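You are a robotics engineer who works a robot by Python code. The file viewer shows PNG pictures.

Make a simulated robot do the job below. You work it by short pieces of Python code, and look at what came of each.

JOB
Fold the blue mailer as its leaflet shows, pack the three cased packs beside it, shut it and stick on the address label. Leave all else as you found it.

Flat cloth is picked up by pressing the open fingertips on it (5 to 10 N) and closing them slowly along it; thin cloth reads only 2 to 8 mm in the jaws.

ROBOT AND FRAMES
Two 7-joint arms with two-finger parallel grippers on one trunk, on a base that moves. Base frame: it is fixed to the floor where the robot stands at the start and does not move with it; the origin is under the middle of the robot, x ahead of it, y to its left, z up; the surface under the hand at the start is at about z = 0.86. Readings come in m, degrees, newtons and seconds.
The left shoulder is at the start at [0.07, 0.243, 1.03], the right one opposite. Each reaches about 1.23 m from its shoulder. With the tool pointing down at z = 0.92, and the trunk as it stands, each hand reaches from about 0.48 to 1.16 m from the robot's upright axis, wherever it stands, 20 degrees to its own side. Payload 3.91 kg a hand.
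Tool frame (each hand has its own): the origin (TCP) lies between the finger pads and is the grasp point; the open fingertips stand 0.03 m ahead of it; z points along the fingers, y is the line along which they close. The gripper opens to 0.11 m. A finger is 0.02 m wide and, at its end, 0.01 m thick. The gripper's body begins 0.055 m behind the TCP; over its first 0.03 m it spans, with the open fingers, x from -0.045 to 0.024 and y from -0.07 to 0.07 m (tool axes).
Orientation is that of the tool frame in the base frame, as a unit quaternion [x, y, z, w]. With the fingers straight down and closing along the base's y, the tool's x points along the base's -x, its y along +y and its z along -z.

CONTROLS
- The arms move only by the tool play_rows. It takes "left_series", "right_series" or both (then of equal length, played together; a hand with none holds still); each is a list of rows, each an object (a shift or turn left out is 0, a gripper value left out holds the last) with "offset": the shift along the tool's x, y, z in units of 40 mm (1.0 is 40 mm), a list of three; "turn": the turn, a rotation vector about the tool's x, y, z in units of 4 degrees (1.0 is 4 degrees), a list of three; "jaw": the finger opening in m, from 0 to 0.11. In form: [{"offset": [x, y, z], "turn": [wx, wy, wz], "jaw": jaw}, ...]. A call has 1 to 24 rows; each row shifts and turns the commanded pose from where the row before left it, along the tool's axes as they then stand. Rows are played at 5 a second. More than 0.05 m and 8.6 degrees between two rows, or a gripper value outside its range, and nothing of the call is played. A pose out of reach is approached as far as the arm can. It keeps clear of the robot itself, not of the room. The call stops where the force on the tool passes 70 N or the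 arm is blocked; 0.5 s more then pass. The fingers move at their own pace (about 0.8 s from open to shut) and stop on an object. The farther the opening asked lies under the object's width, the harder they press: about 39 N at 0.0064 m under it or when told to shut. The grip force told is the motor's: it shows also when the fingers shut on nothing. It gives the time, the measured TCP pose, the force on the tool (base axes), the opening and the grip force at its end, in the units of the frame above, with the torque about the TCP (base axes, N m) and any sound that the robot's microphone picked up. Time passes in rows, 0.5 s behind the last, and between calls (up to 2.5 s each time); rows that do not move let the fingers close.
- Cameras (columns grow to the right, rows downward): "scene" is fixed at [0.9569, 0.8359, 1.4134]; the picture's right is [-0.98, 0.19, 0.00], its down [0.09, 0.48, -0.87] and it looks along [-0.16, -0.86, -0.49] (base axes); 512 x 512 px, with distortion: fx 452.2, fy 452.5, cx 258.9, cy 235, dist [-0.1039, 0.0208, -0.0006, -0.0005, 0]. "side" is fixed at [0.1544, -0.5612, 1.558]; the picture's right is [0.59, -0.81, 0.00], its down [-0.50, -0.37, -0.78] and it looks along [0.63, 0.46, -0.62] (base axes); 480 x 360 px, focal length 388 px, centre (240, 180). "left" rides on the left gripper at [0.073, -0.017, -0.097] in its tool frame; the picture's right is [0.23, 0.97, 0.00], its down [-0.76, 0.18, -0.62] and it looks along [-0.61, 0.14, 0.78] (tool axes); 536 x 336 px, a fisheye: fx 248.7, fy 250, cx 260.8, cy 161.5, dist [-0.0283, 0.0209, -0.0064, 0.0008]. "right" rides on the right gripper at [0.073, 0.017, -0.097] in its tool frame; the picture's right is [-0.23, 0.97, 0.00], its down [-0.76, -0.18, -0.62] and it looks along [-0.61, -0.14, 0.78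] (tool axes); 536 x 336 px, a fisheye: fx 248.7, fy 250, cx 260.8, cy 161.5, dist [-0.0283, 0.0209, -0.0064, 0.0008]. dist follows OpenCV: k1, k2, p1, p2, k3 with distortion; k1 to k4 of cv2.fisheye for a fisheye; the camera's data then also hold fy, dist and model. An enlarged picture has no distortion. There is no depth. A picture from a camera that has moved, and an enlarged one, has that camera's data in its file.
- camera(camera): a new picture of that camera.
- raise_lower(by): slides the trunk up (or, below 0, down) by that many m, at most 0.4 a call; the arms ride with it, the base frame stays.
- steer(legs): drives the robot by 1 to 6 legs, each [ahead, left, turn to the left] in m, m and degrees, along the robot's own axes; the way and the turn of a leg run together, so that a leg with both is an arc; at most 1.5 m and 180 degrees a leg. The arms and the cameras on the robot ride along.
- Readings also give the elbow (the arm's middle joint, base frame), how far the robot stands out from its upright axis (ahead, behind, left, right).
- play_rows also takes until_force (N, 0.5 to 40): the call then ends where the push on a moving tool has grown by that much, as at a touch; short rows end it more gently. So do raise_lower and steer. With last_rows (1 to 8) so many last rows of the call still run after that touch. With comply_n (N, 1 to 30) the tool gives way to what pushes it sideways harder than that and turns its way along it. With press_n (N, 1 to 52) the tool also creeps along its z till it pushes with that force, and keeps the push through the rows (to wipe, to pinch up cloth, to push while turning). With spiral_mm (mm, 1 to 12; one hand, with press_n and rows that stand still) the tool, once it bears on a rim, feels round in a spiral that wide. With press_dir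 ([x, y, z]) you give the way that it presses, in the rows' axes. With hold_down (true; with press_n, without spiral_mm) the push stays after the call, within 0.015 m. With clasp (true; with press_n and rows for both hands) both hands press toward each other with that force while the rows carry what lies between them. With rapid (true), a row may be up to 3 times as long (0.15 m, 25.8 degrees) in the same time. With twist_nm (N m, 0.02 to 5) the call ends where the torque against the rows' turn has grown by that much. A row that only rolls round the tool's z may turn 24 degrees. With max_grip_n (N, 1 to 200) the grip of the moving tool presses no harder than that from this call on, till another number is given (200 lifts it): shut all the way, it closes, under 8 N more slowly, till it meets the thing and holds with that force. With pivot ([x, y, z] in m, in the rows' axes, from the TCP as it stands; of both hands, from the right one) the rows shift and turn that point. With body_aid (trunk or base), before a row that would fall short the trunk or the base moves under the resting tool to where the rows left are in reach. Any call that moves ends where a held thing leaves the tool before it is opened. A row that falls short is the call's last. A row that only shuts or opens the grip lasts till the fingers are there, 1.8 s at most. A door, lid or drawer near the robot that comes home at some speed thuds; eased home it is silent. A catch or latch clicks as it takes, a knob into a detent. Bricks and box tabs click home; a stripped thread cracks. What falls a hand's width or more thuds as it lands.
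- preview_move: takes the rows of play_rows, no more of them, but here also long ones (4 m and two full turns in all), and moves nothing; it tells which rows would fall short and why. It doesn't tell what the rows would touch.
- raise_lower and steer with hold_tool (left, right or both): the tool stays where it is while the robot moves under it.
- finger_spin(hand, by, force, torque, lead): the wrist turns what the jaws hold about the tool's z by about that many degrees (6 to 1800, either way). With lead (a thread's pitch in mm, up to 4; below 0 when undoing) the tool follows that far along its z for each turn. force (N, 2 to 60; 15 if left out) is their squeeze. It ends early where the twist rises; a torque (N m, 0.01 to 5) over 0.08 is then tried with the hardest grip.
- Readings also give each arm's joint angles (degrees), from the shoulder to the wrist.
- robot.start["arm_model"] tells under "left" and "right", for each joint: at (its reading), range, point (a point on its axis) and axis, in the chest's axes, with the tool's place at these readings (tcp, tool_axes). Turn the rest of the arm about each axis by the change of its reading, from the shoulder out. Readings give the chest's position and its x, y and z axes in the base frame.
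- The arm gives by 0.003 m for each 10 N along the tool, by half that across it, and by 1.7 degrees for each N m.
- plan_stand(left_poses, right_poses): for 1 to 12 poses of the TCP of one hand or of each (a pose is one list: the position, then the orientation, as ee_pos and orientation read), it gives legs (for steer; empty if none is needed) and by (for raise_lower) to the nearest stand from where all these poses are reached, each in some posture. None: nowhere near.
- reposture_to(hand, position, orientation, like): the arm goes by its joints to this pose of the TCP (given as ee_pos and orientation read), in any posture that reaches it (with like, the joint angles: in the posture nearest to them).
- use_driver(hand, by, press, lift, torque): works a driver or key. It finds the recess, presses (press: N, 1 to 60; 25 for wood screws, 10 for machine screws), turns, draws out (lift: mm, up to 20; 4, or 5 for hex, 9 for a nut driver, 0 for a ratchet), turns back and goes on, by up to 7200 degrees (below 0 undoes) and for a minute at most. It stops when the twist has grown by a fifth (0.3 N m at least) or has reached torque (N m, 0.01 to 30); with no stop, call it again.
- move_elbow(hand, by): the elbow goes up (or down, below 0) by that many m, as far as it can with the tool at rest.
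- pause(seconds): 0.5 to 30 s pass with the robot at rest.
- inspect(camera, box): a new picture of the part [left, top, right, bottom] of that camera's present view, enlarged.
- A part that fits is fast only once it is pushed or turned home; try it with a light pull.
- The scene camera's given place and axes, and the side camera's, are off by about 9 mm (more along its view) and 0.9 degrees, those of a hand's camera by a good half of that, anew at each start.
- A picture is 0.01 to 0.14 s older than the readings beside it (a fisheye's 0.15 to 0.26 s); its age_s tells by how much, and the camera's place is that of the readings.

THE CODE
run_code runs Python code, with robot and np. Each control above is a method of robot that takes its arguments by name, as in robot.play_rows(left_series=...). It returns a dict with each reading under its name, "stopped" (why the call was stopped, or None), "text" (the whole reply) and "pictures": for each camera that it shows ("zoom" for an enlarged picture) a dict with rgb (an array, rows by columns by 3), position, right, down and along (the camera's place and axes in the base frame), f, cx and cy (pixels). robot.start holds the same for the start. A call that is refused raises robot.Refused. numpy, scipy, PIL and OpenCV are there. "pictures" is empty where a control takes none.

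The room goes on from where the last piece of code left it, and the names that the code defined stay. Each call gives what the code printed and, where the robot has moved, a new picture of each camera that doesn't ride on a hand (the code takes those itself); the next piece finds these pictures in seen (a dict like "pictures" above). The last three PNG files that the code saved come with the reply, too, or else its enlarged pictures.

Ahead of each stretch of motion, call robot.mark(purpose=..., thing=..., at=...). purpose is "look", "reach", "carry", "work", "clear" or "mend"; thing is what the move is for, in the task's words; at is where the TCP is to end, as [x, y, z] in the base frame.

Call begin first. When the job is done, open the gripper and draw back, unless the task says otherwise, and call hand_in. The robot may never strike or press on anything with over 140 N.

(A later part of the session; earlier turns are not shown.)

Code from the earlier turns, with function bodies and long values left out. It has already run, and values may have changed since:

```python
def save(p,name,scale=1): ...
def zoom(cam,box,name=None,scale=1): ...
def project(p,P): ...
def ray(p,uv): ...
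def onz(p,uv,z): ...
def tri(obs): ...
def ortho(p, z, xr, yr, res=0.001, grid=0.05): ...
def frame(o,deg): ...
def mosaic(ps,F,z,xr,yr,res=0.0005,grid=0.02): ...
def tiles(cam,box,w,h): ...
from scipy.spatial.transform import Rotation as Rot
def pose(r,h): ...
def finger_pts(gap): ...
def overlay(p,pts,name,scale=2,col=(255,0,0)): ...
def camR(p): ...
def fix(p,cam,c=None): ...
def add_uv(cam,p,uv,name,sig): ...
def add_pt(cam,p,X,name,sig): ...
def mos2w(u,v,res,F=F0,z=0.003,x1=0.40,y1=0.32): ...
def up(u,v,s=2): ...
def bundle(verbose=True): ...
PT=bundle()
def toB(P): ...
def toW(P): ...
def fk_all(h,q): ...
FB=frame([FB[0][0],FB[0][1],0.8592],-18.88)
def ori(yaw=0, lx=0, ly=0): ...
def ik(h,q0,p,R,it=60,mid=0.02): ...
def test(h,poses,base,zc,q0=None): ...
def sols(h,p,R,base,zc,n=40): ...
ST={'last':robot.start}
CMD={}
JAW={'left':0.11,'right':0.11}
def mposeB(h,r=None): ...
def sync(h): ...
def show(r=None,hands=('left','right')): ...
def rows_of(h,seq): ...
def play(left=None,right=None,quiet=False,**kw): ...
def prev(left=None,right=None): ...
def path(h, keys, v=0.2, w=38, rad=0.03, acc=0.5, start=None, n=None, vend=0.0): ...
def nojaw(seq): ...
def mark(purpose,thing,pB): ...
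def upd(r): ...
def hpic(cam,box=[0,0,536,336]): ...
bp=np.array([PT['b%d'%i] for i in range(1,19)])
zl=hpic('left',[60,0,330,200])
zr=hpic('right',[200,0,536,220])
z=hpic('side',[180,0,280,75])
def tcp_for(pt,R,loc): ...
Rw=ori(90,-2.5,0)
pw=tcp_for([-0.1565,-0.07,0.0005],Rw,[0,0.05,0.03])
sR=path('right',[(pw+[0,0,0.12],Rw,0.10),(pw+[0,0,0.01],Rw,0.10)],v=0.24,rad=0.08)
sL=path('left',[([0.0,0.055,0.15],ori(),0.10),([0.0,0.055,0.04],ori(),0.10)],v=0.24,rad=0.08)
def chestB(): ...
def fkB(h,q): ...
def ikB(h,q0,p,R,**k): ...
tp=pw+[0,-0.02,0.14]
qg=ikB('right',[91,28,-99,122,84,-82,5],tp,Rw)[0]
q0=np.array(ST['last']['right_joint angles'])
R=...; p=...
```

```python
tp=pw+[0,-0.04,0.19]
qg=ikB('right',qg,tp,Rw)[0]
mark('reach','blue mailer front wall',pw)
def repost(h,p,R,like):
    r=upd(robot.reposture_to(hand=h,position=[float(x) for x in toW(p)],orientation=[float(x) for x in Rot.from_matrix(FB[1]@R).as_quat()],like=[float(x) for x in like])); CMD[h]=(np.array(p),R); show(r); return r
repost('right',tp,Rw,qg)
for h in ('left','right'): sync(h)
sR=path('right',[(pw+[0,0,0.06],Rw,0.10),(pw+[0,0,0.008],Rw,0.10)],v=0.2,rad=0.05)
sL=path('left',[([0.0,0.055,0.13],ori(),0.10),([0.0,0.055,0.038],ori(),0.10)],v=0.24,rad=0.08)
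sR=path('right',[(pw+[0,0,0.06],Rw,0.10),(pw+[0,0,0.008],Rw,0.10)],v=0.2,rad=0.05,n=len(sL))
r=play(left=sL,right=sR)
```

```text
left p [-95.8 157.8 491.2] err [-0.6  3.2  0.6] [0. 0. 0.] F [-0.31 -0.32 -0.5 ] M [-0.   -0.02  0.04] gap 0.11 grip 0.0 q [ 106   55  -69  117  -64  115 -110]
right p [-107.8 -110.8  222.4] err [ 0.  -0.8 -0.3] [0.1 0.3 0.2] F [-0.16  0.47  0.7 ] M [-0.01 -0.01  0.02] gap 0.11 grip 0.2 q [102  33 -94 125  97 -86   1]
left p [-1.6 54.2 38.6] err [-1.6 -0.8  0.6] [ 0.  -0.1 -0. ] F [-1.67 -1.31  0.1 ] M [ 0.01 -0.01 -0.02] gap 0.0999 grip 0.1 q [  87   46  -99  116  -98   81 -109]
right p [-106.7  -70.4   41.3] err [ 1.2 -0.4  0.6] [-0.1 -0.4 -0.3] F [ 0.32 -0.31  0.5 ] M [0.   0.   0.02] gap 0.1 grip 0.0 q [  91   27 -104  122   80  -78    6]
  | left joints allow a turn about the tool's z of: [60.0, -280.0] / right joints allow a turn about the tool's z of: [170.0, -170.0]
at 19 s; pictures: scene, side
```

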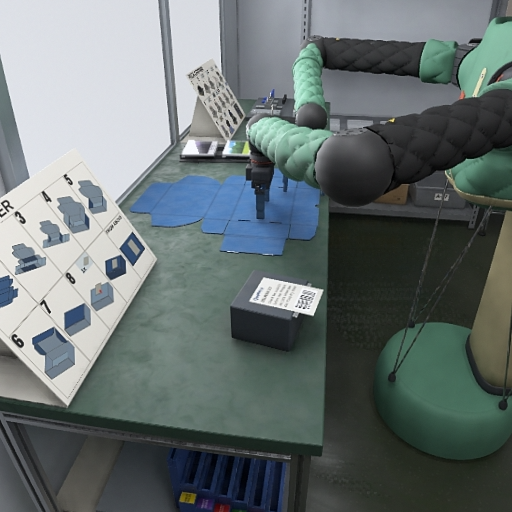

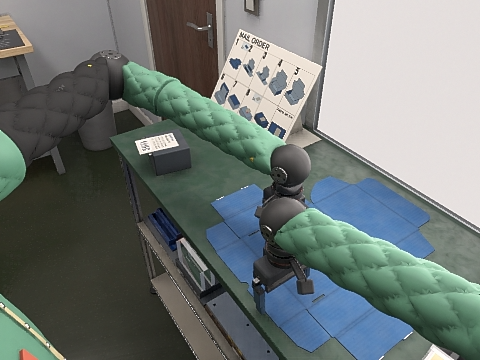

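```python
mark('work','blue mailer base (hold down)',[0,0.055,0.032])
r=play(left=[(np.array([0,0.055,0.0355]),ori(),None),(np.array([0,0.055,0.034]),ori(),None)]+[(np.array([0,0.055,0.034]),ori(),None)]*6,press_n=20,hold_down=True)
print(r['text'])
z=hpic('right',[100,0,450,230]); p,R=pose(ST['last'],'right'); overlay(z,np.r_[bp,finger_pts(.1)@R.T+p],'a.png')
z=hpic('side',[225,260,305,320]); overlay(z,np.r_[bp,finger_pts(.1)@R.T+p],'b.png')
```

```text
left p [-1.3 53.3 33.7] err [-1.3 -1.7 -0.3] [ 0.  0. -0.] F [-2.66  4.69 20.9 ] M [0.02 0.11 0.02] gap 0.0998 grip 0.1 q [  86   46  -99  115  -98   80 -109]
right p [-106.8  -70.3   41.3] err [ 1.1 -0.3  0.6] [-0.1 -0.4 -0.3] F [ 0.63  0.32 -0.1 ] M [-0.03 -0.02 -0.01] gap 0.1 grip 0.1 q [  91   27 -104  122   80  -78    6]
  | left joints allow a turn about the tool's z of: [60.0, -280.0]
t: 20.4
left_ee_pos: [0.7333, -0.2637, 0.8929]
left_orientation: [0.164, 0.986, 0.0, 0.0]
left_contact_force: [-1.0, 5.3, 20.9]
left_mean force: [-1.18, 4.84, 21.86]
left_still pressing with: 20
left_moment: [0.06, 0.1, 0.02]
left_finger_gap: 0.0998
left_grasp_force: 0.1
left_joint angles: [86.2, 46.1, -99.0, 115.2, -98.0, 80.5, -109.4]
left_elbow: [0.6817, 0.2294, 1.1766]
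right_ee_pos: [0.5935, -0.3465, 0.9005]
right_orientation: [-0.579, 0.815, -0.021, 0.014]
right_contact_force: [0.7, 0.1, -0.1]
right_mean force: [0.1, -0.11, 0.06]
right_moment: [-0.03, -0.01, -0.01]
right_finger_gap: 0.1
right_grasp_force: 0.1
right_joint angles: [90.8, 26.9, -104.5, 121.8, 79.7, -78.0, 6.1]
right_elbow: [0.4218, -0.8047, 1.2064]
left joints allow a turn about the tool's z of: [60.0, -280.0]
trunk travel left (down, up): [-0.655, 0.285]
robot x, y, heading: [0.0334, -0.1886, -19.5]
stands out: [0.738, 0.27, 0.692, 0.537]
chest position: [0.0464, -0.1888, 1.2073]
chest axes: [[0.9436, -0.3309, -0.008], [0.3309, 0.9437, -0.0015], [0.0081, -0.0013, 1.0]]
at 20 s; pictures: scene, side, a.png, b.png
```

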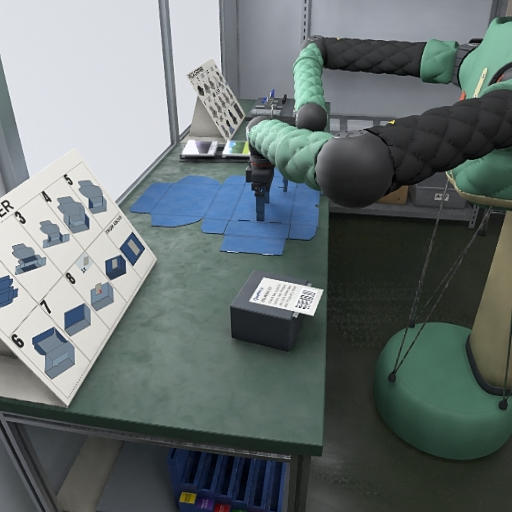

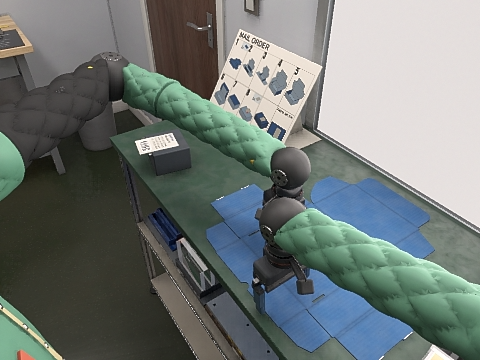

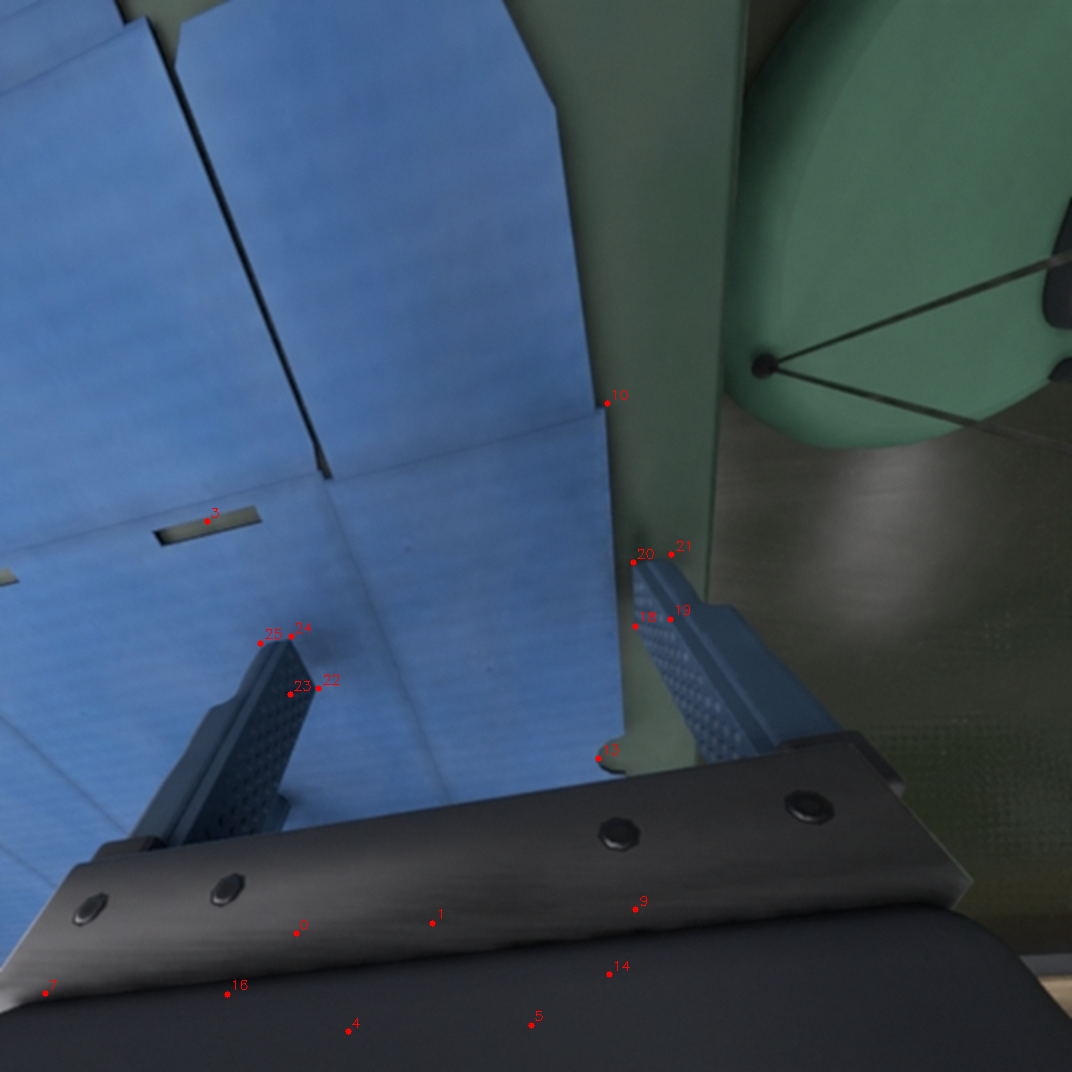

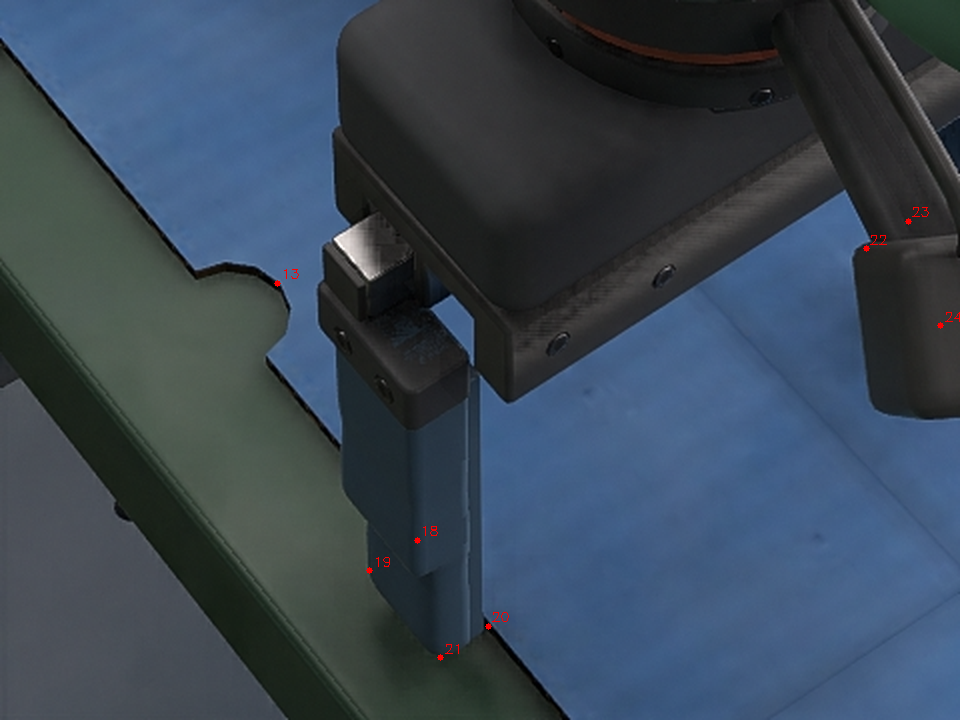

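```python
def line(h,d,n,jaw=None):
    p,R=CMD[h]; return [(p+np.array(d)*(i+1)/n,R,jaw) for i in range(n)]
def ptB(h,loc,r=None):
    p,R=mposeB(h,r); return p+R@np.array(loc)
mark('reach','blue mailer front wall',pw)
r=play(right=line('right',[0,0,-0.005],2)+[(CMD['right'][0]+[0,0,-0.005-0.0006*(i+1)],Rw,None) for i in range(9)],until_force=2.0)
print(np.round(ptB('right',[0,0.05,0.03])*1000,1),np.round(ptB('right',[0,0.06,0.03])*1000,1),np.round(ptB('right',[0,-0.05,0.03])*1000,1))
```

```text
STOPPED: stopped in row 8 (right hand): the force on the tool changed by as much as was asked; the commanded pose now lies on the row's line, as far along as the tool got
left p [-1.3 53.3 33.7] err [-1.3 -1.7 -0.3] [ 0.  0. -0.] F [-2.94  3.65 19.3 ] M [-0.03  0.11  0.06] gap 0.0998 grip 0.1 q [  86   46  -99  115  -98   80 -109]
right p [-107.   -70.1   33.6] err [ 0.9 -0.1  3.3] [-0.  -0.3 -0.3] F [-0.26  0.44  0.4 ] M [-0.    0.03 -0.01] gap 0.1 grip 0.0 q [  90   27 -105  122   79  -78    6]
  | right joints allow a turn about the tool's z of: [170.0, -170.0] / stopped in row 8 (right hand): the force on the tool changed by as much as was asked; the commanded pose now lies on the row's line, as far along as the tool got
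[-155.5  -69.8    1.2] [-165.5  -69.7    0.7] [-55.6 -70.4   6.1]
at 23 s; pictures: scene, side
```

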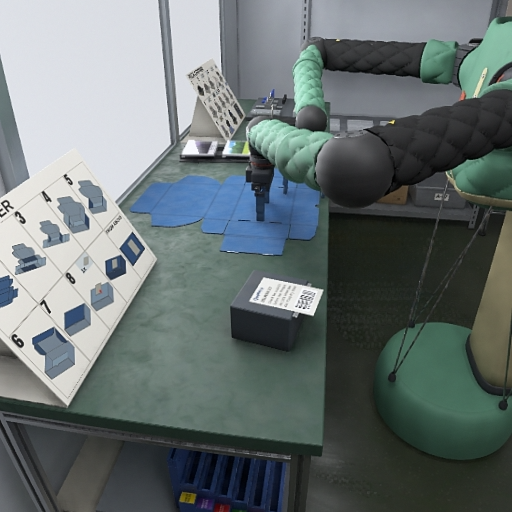

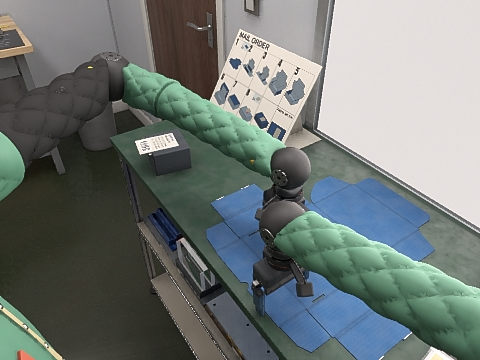

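```python
def resync(h,keepR=True):
    p,R=mposeB(h); CMD[h]=(p,CMD[h][1] if keepR else R)
resync('right')
mark('work','blue mailer front wall',[-0.08,-0.07,0.09])
p,R=CMD['right']
r=play(right=[(p,R,0.08)]*5,max_grip_n=3)
print([ (k,r[k]) for k in r if 'mean' in k])
```

```text
left p [ 1.7 53.5 33. ] err [ 1.7 -1.5 -1. ] [ 0.  -0.1  0.1] F [-0.33  1.89 19.  ] M [0.03 0.02 0.09] gap 0.0998 grip 0.1 q [  86   46  -99  115  -98   80 -109]
right p [-108.3  -71.5   34. ] err [-1.3 -1.4  0.4] [-0.3 -0.3 -0.2] F [-3.48 -0.03 -0.4 ] M [-0.02  0.11  0.07] gap 0.0862 grip 2.2 q [  90   27 -105  122   79  -78    6]
  | right joints allow a turn about the tool's z of: [170.0, -170.0]
[('left_mean force', [0.08, 2.52, 18.69]), ('right_mean force', [-3.2, 0.71, -0.27])]
at 29 s; pictures: scene, side
```

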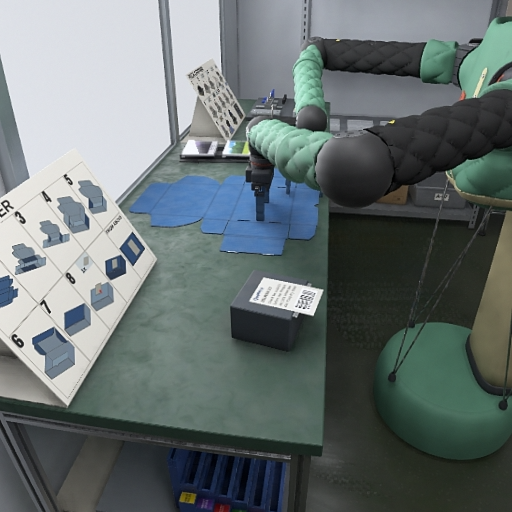

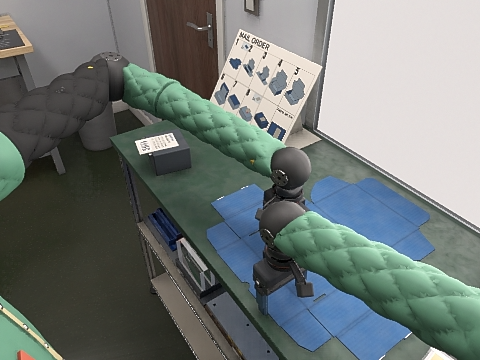

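```python
z=hpic('side',[225,260,305,320]); p,R=pose(ST['last'],'right'); overlay(z,np.r_[bp,finger_pts(ST['last']['right_finger_gap'])@R.T+p],'a.png')
z=hpic('scene',[215,185,325,260]); p,R=pose(ST['last'],'left'); overlay(z,np.r_[bp,finger_pts(ST['last']['left_finger_gap'])@R.T+p],'b.png')
r=robot.camera(camera='side'); print(r['text'][:300])
```

```text
taken
at 29 s; pictures: a.png, b.png
```

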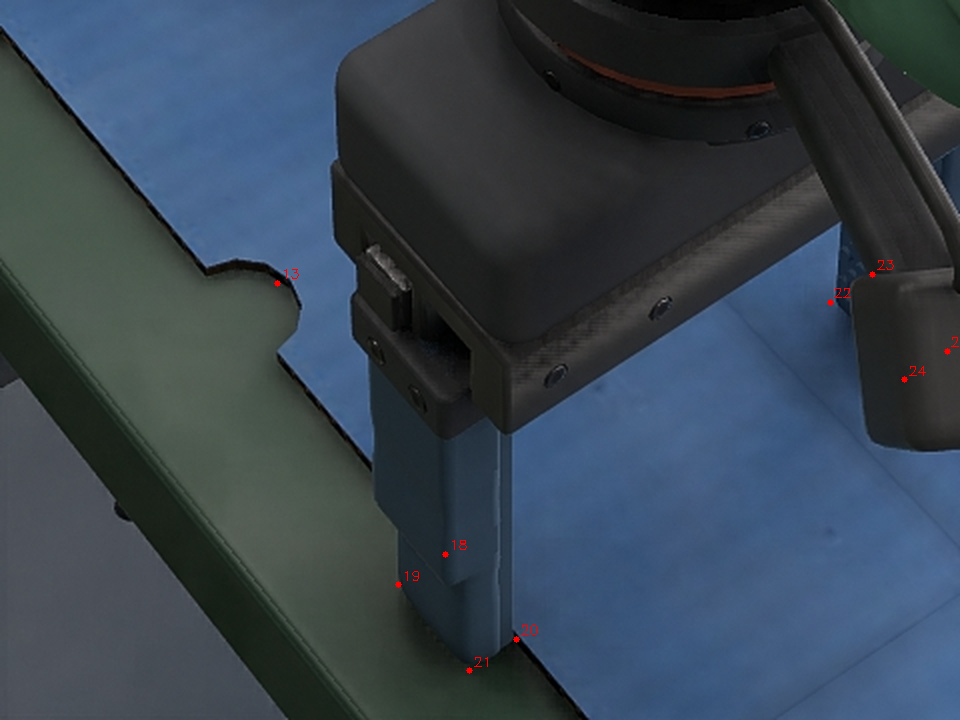

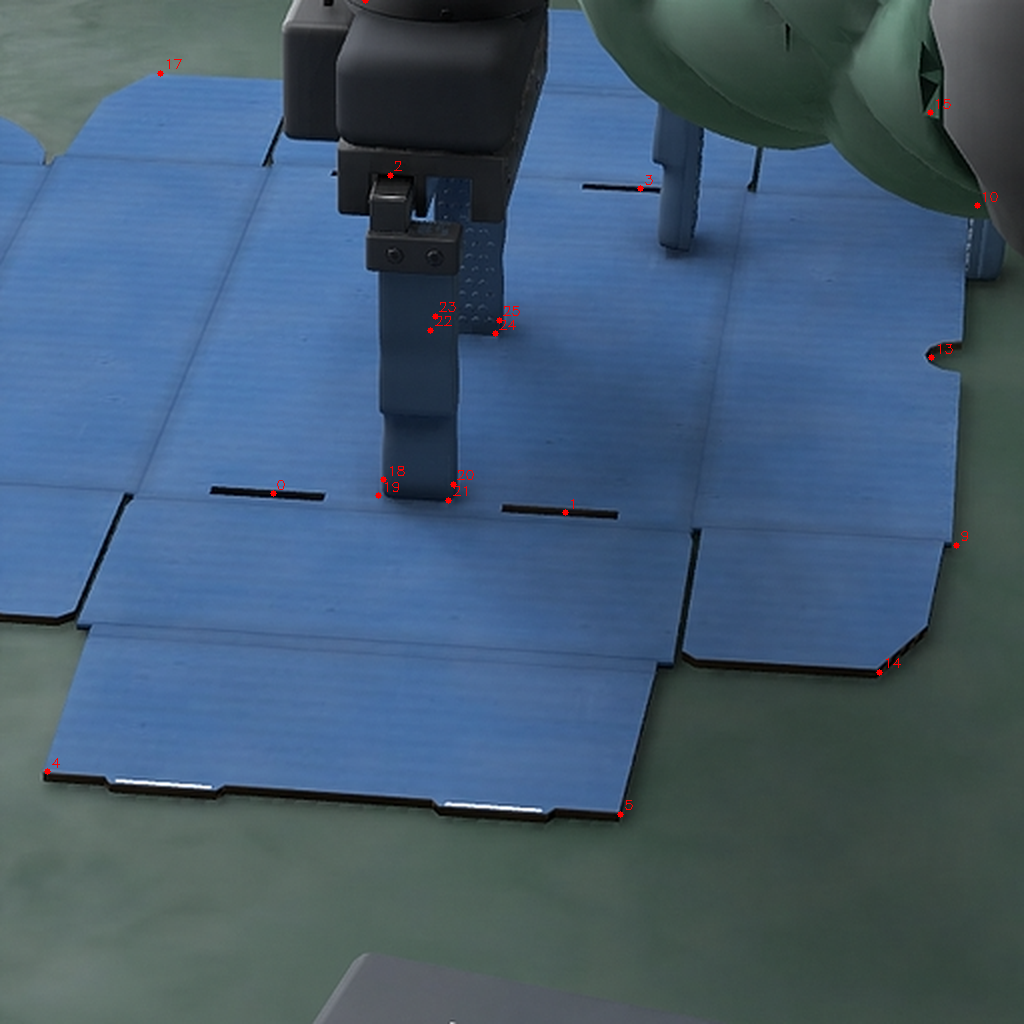

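```python
def ease(n,a=0.25):
    t=np.arange(1,n+1)/n; out=np.where(t<a,t*t/(2*a),np.where(t>1-a,(1-a)-(1-t)**2/(2*a),t-a/2)); return out/(1-a)
def meanF(h,r=None): return np.array((r or ST['last'])[h+'_mean force'])@FB[1]
p0,R0=CMD['right']; rad=0.0733
seq=[(p0+[rad*(1-np.cos(t)),0,rad*np.sin(t)],R0,None) for t in np.radians(50*ease(12))]
r=play(right=seq+[seq[-1]]*3)
print(meanF('right'),np.round(ptB('right',[0,r['right_finger_gap']/2,0.03])*1000,1))
save(zoom('side',[200,220,330,350]),'a.png',2)
```

```text
left p [ 2.2 53.3 33. ] err [ 2.2 -1.7 -1. ] [ 0.  -0.2  0.2] F [ 1.27 -0.94 21.  ] M [0.03 0.01 0.17] gap 0.0998 grip 0.0 q [  86   46  -99  115  -98   80 -109]
right p [-80.3 -68.4  89.2] err [ 0.5  1.6 -0.6] [ 0.1 -0.3 -0.2] F [0.63 0.   0.4 ] M [ 0.01  0.03 -0.03] gap 0.0806 grip 0.0 q [  93   27 -101  120   84  -80    2]
  | right joints allow a turn about the tool's z of: [170.0, -170.0]
[0.03338391 0.18051458 0.16      ] [-119.1  -68.2   57.3]
at 33 s; pictures: scene, side, a.png
```

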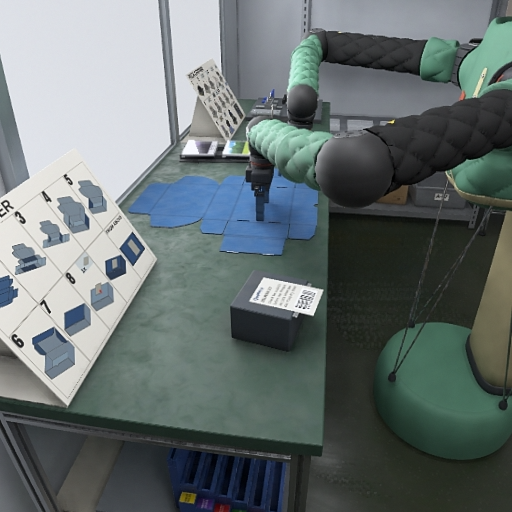

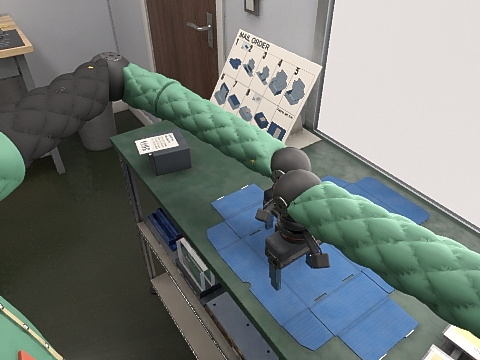

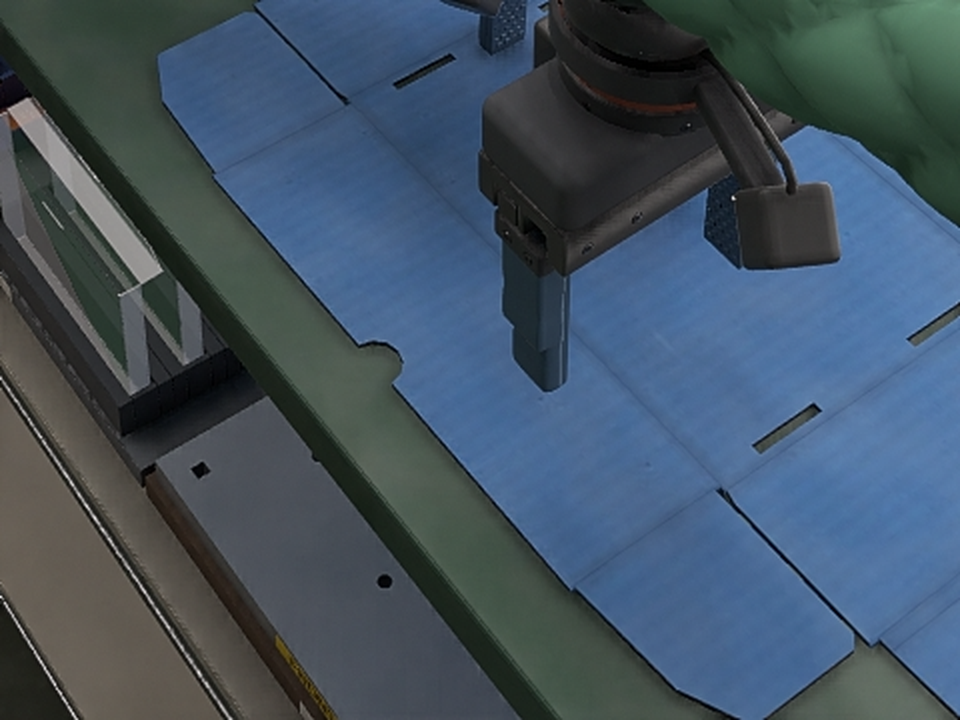

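```python
Ts=[fix(p,'side') for p in tiles('side',[195,180,430,360],96,72)]
m=mosaic(Ts,FB,0.002,(-0.19,0.2),(-0.3,0.3),0.0005); save(m,'a.png')
z=hpic('scene',[255,175,340,260]); overlay(z,bp,'b.png')
print(ST['last']['text'][-400:])
```

```text
4, -101.1, 119.7, 84.4, -80.4, 2.4]
right_elbow: [0.419, -0.8076, 1.231]
right joints allow a turn about the tool's z of: [170.0, -170.0]
trunk travel left (down, up): [-0.654, 0.286]
robot x, y, heading: [0.0334, -0.1886, -19.5]
stands out: [0.738, 0.27, 0.692, 0.539]
chest position: [0.0471, -0.1899, 1.2075]
chest axes: [[0.9436, -0.331, -0.0086], [0.331, 0.9436, -0.001], [0.0084, -0.0019, 1.0]]
at 33 s; pictures: a.png, b.png
```

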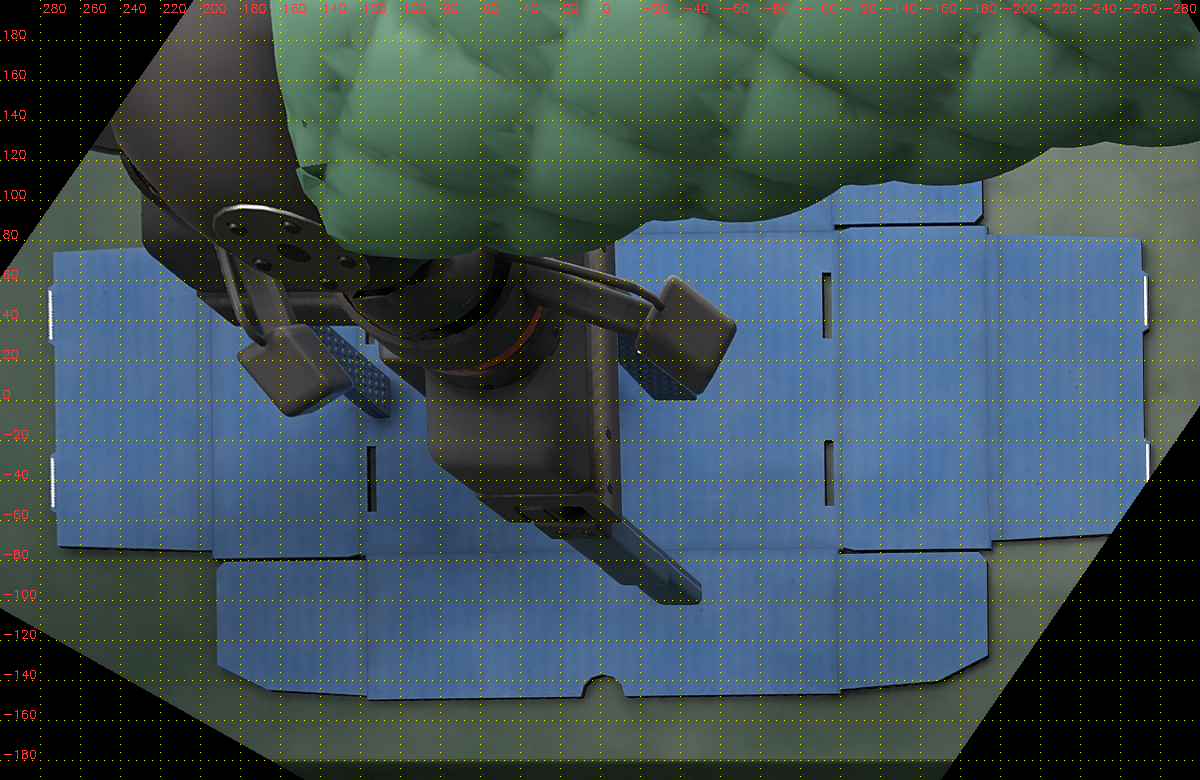

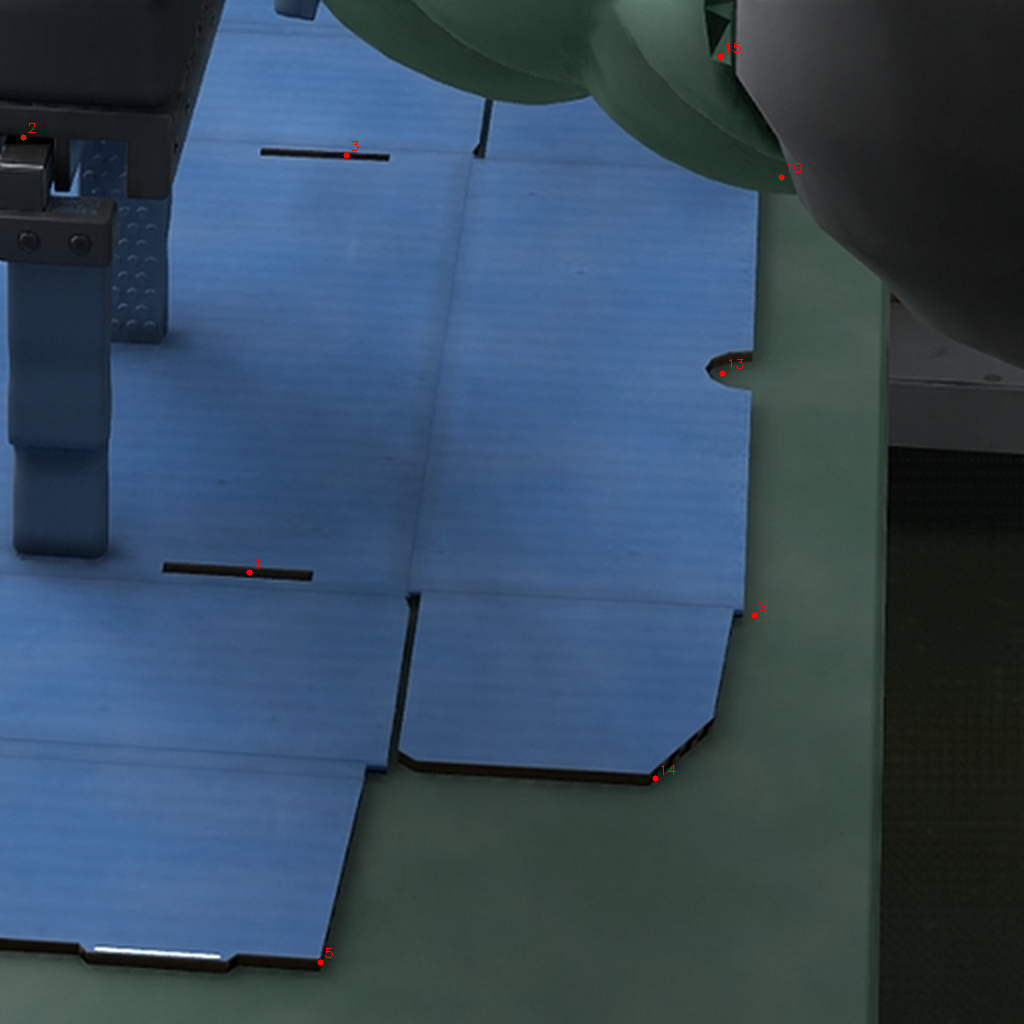

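```python
# blank's present pose
def setFB(dx,dy,dyaw):
    global FB
    old=FB; o=old[0]+old[1]@np.array([dx,dy,0.]); ang=np.degrees(np.arctan2(old[1][1,0],old[1][0,0]))+dyaw
    FB=frame(o,ang)
    for h in CMD:
        p,R=CMD[h]; CMD[h]=(toB(old[0]+old[1]@p),FB[1].T@old[1]@R)
setFB(0.0037,0.0003,0.72)
FB=(FB[0]+[0,0,0.0008],FB[1])
for h in CMD: CMD[h]=(CMD[h][0]-[0,0,0.0008],CMD[h][1])
mark('mend','blue mailer front wall',[-0.113,-0.07,0.032])
resync('left'); p,R=CMD['left']
play(left=[(p,R,None)]*3,press_n=35,hold_down=True,quiet=True)
Rw=ori(90,-2.3,0); g=0.09
pw=tcp_for([-0.156,-0.06,0.0003],Rw,[0,g/2,0.03])
JAW['right']=0.08
s=path('right',[(pw+[-0.002,0,0.025],Rw,g),(pw+[0,0,0.003],Rw,g)],v=0.12,rad=0.02)
play(right=s,max_grip_n=200)
r=play(right=line('right',[0,0,-0.0056],8),until_force=1.5); resync('right')
print(np.round(ptB('right',[0,g/2,0.03])*1000,1),np.round(ptB('right',[0,-g/2,0.03])*1000,1))
r=play(right=line('right',[0.010,0,0],10),until_force=6); 
print(np.round(ptB('right',[0,g/2,0.03])*1000,1))
z=hpic('scene',[280,175,340,235],); save(z,'a.png',2)
```

```text
left p [-0.9 53.  32.1] err [ 0.   0.  -0.1] [ 0.  -0.1  0.2] F [-1.54  1.81 36.  ] M [0.04 0.11 0.14] gap 0.0998 grip 0.0 q [  86   46  -99  115  -98   80 -109]
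right p [-112.8  -58.3   34.5] err [-0.6  1.7 -0.6] [-0.5 -0.3 -0.4] F [ 0.04  0.85 -0.7 ] M [ 0.   -0.01 -0.01] gap 0.0898 grip 0.1 q [  90   26 -104  121   79  -78    6]
  | right joints allow a turn about the tool's z of: [170.0, -170.0]
STOPPED: stopped in row 6 (right hand): the force on the tool changed by as much as was asked; the commanded pose now lies on the row's line, as far along as the tool got
left p [-0.9 53.  32.1] err [ 0.   0.  -0.1] [ 0.  -0.1  0.2] F [-1.76  1.84 34.5 ] M [0.01 0.09 0.11] gap 0.0998 grip 0.0 q [  86   46  -99  115  -98   80 -109]
right p [-112.3  -60.2   32.6] err [-0.1 -0.2  3.1] [-0.5 -0.3 -0.4] F [-0.35  0.41  1.3 ] M [-0.   -0.03  0.  ] gap 0.0898 grip 0.1 q [  90   26 -104  121   79  -78    6]
  | right joints allow a turn about the tool's z of: [170.0, -170.0] / stopped in row 6 (right hand): the force on the tool changed by as much as was asked; the commanded pose now lies on the row's line, as far along as the tool got
[-155.9  -60.1    0.6] [-66.  -60.7   4.7]
STOPPED: stopped in row 7 (right hand): the force on the tool changed by as much as was asked; the commanded pose now lies on the row's line, as far along as the tool got
left p [-0.9 53.  32.1] err [ 0.   0.  -0.1] [ 0.  -0.1  0.2] F [-0.65  2.31 34.2 ] M [0.09 0.07 0.12] gap 0.0998 grip 0.0 q [  86   46  -99  115  -98   80 -109]
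right p [-108.1  -59.7   33. ] err [-5.7  0.5  0.4] [-0.6  0.1  0.1] F [-2.16 -1.13 -0.6 ] M [-0.08  0.08  0.05] gap 0.0903 grip 1.3 q [  90   26 -104  120   80  -79    5]
  | right joints allow a turn about the tool's z of: [170.0, -170.0] / stopped in row 7 (right hand): the force on the tool changed by as much as was asked; the commanded pose now lies on the row's line, as far along as the tool got
[-151.9  -60.1    1.3]
at 39 s; pictures: scene, side, a.png
```

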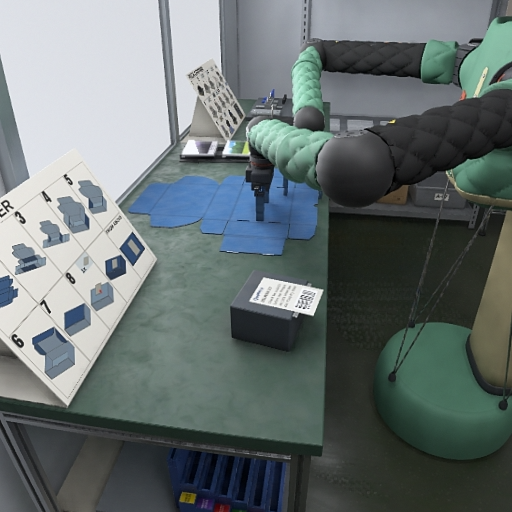

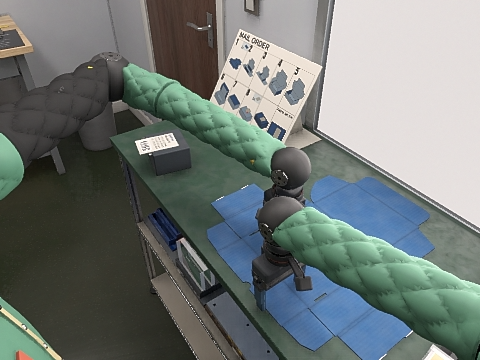

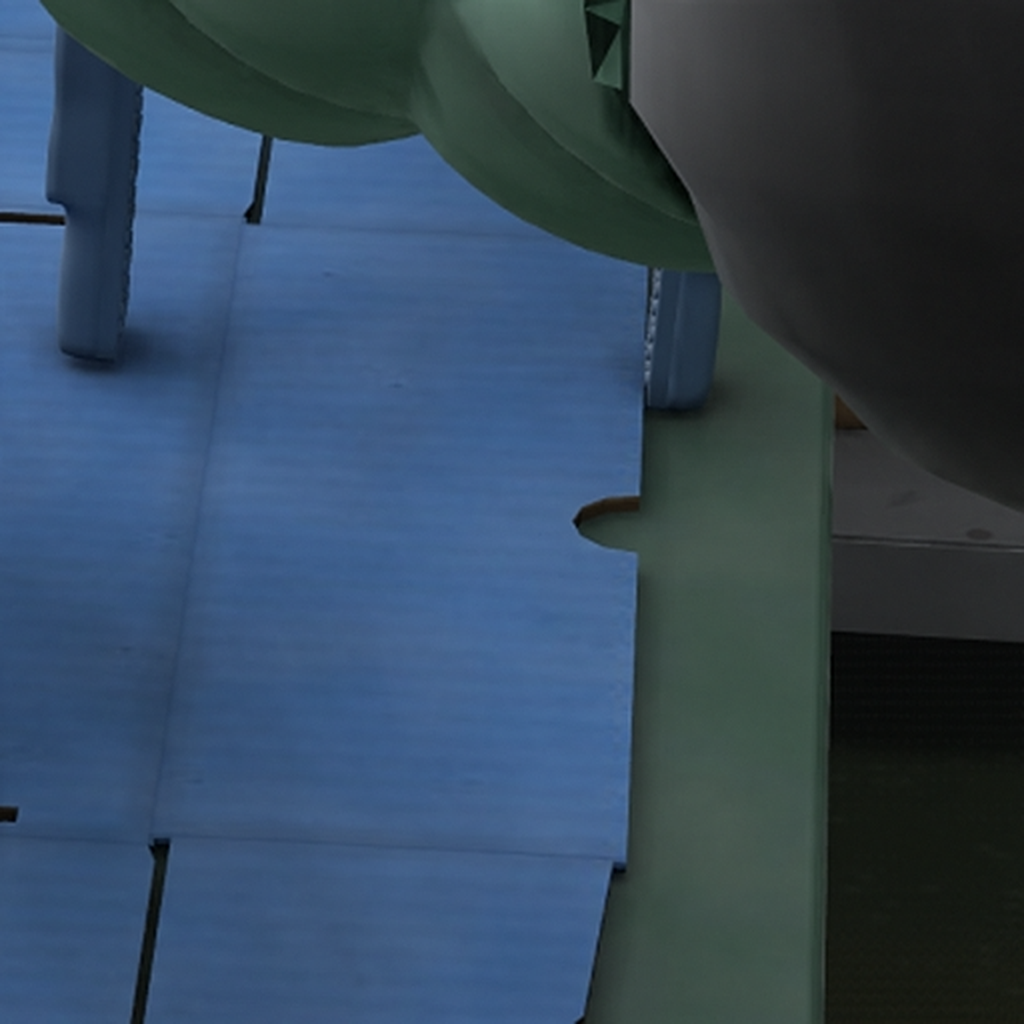

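```python
resync('right')
s=line('right',[0,0,-0.0011],1); s+=[(s[-1][0]+[0.0018,0,0],Rw,None)]*4
r=play(right=s); print(meanF('right'),np.round(ptB('right',[0,r['right_finger_gap']/2,0.03])*1000,1))
```

```text
left p [-0.9 53.  32.1] err [ 0.   0.  -0.1] [ 0.  -0.2  0.2] F [-0.44  1.01 34.7 ] M [0.04 0.09 0.12] gap 0.0998 grip 0.1 q [  86   46  -99  115  -98   80 -109]
right p [-107.4  -59.    31.7] err [-1.1  0.8 -0.2] [-0.2  0.3 -0.1] F [-6.84 -0.98  1.9 ] M [-0.01  0.29  0.07] gap 0.0904 grip 3.0 q [  90   26 -104  120   80  -78    4]
  | right joints allow a turn about the tool's z of: [170.0, -170.0]
[-6.23979418 -0.77328426  1.46      ] [-151.5  -59.     0.1]
at 40 s; pictures: scene, side
```

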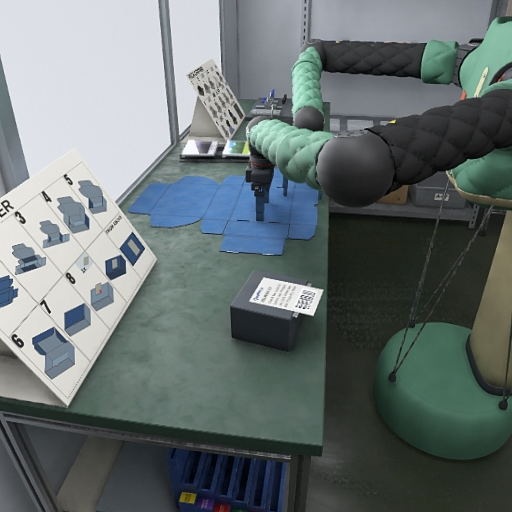

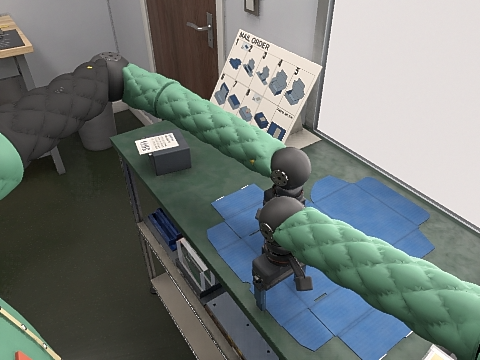

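```python
mark('work','blue mailer front wall',[-0.08,-0.06,0.09])
pA=CMD['right'][0].copy()
def arcA(t,pre=0.001): t=np.radians(t); return pA+[rad*(1-np.cos(t))+pre*np.cos(t),0,rad*np.sin(t)-pre*np.sin(t)]
s=[(arcA(0.3),Rw,None),(arcA(3),Rw,None),(arcA(7),Rw,None),(arcA(9),Rw,None)]
r=play(right=s+[s[-1]]*3); print(meanF('right'),np.round(ptB('right',[0,r['right_finger_gap']/2,0.03])*1000,1))
z=hpic('scene',[280,175,340,235],); save(z,'a.png',2)
```

```text
left p [-0.8 53.1 32.1] err [ 0.1  0.  -0.1] [ 0.  -0.2  0.2] F [ 0.74  1.93 33.7 ] M [0.07 0.05 0.15] gap 0.0998 grip 0.0 q [  86   46  -99  115  -98   80 -109]
right p [-107.   -59.8   41.5] err [-2.6 -0.1 -1.7] [-0.4  0.2 -0.1] F [-9.15 -1.32 -2.  ] M [-0.07  0.2   0.06] gap 0.0908 grip 3.9 q [  90   26 -104  120   81  -79    4]
  | right joints allow a turn about the tool's z of: [170.0, -170.0]
[-8.61329612 -1.14137199 -1.47      ] [-151.3  -59.9    9.8]
at 42 s; pictures: scene, side, a.png
```

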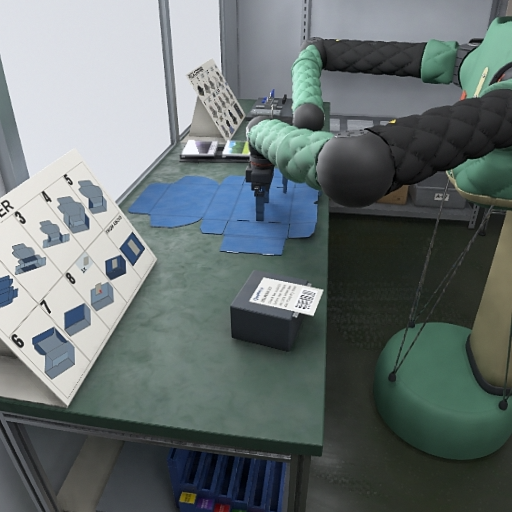

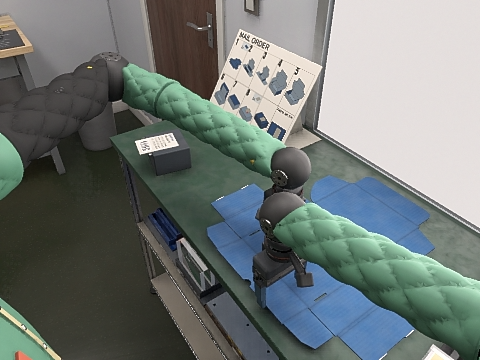

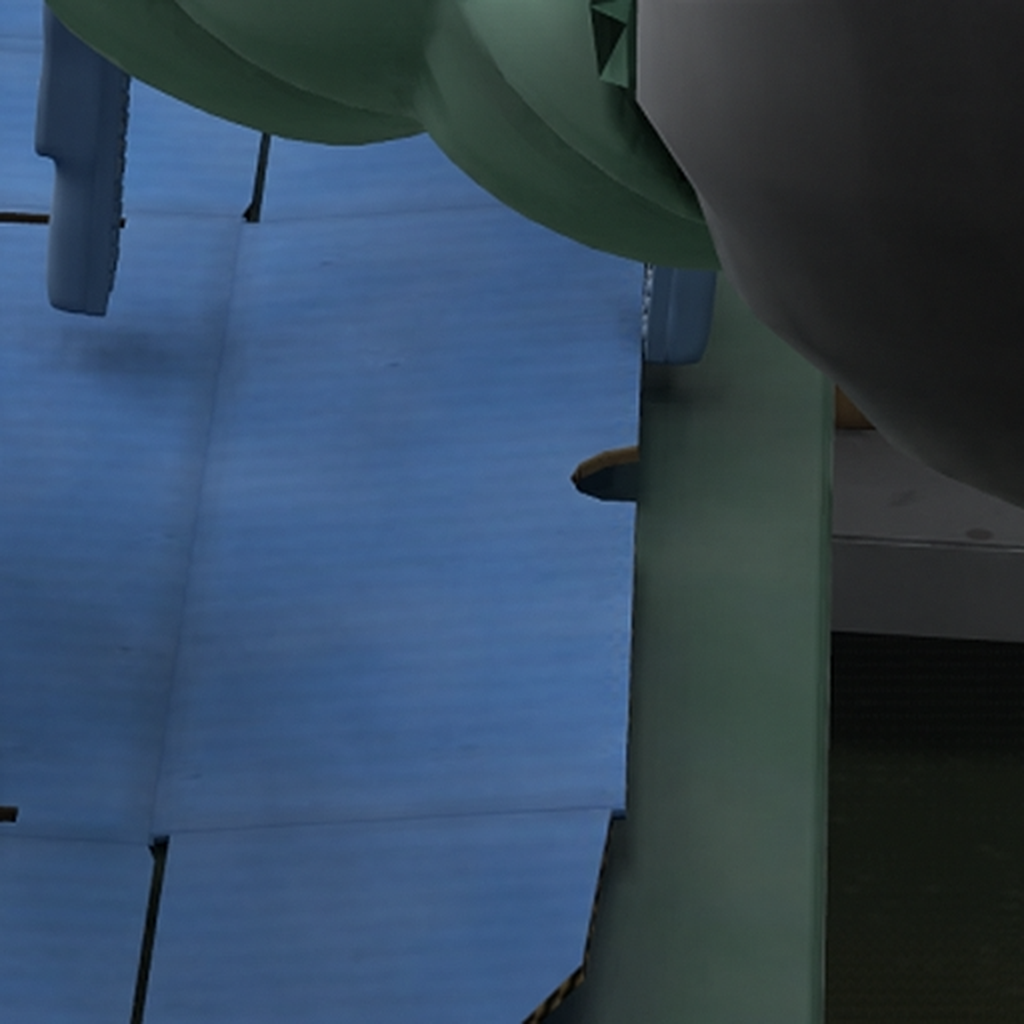

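```python
def NT(h,th):
    F=meanF(h); t=np.radians(th); return round(-F[0]*np.cos(t)+F[2]*np.sin(t),2), round(-(F[0]*np.sin(t)+F[2]*np.cos(t)),2)
s=[(arcA(9+19*e,0.001+0.0012*min(1,3*e)),Rw,None) for e in ease(6)]
r=play(right=s+[s[-1]]*3); c=ptB('right',[0,r['right_finger_gap']/2,0.03]); th=np.degrees(np.arctan2(c[2]-0.001,-0.0793-c[0])); print(meanF('right'),np.round(c*1000,1),th,NT('right',th))
z=hpic('scene',[280,165,340,225],); save(z,'a.png',2)
```

```text
left p [-1.6 53.3 32.7] err [-0.7  0.3  0.5] [ 0.1 -0.3  0.6] F [ 2.09  1.63 35.5 ] M [0.09 0.06 0.27] gap 0.0998 grip 0.0 q [  86   46  -99  115  -98   80 -109]
right p [-94.6 -59.2  66. ] err [1.2 0.5 0.7] [-0.3 -0.1 -0.3] F [ 0.88 -0.45  0.2 ] M [-0.02 -0.02 -0.02] gap 0.0897 grip 0.0 q [  91   26 -102  120   82  -80    3]
  | right joints allow a turn about the tool's z of: [170.0, -170.0]
[-0.32678827 -0.22295611 -0.16      ] [-138.1  -59.1   34.1] 29.390293781824518 (np.float64(0.21), np.float64(0.3))
at 43 s; pictures: scene, side, a.png
```

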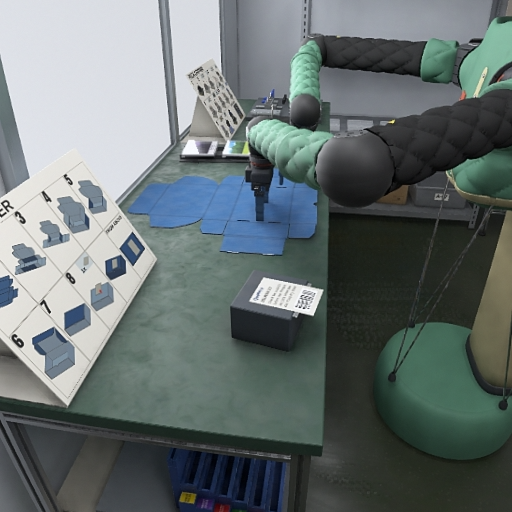

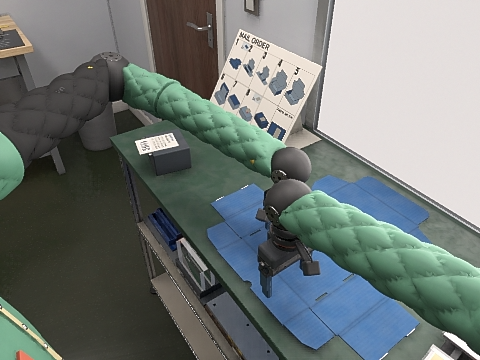

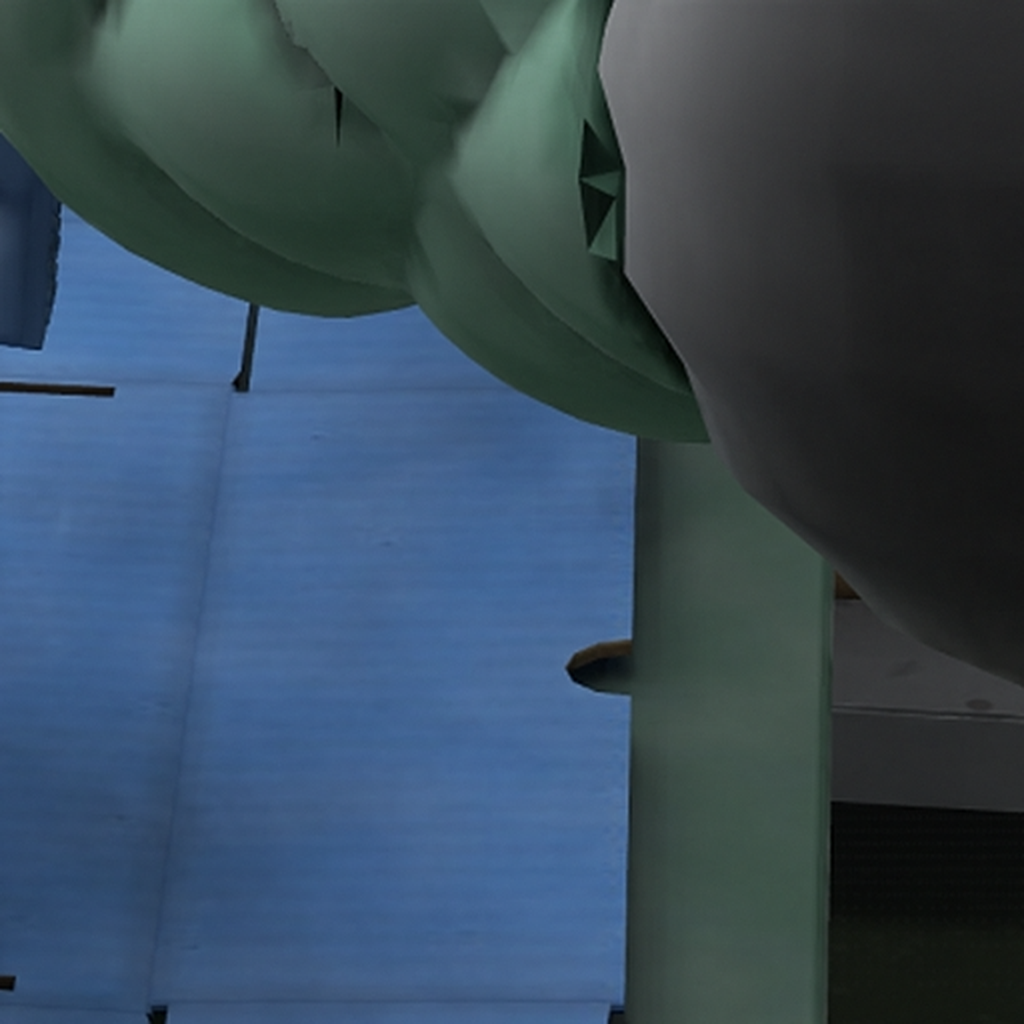

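```python
zA=hpic('scene',[270,195,330,255]); save(zA,'a.png',2)
zB=hpic('side',[200,220,280,280]); save(zB,'b.png',2)
zC=hpic('right',[160,40,400,220]); save(zC,'c.png',2)
```

```text
at 43 s; pictures: a.png, b.png, c.png
```

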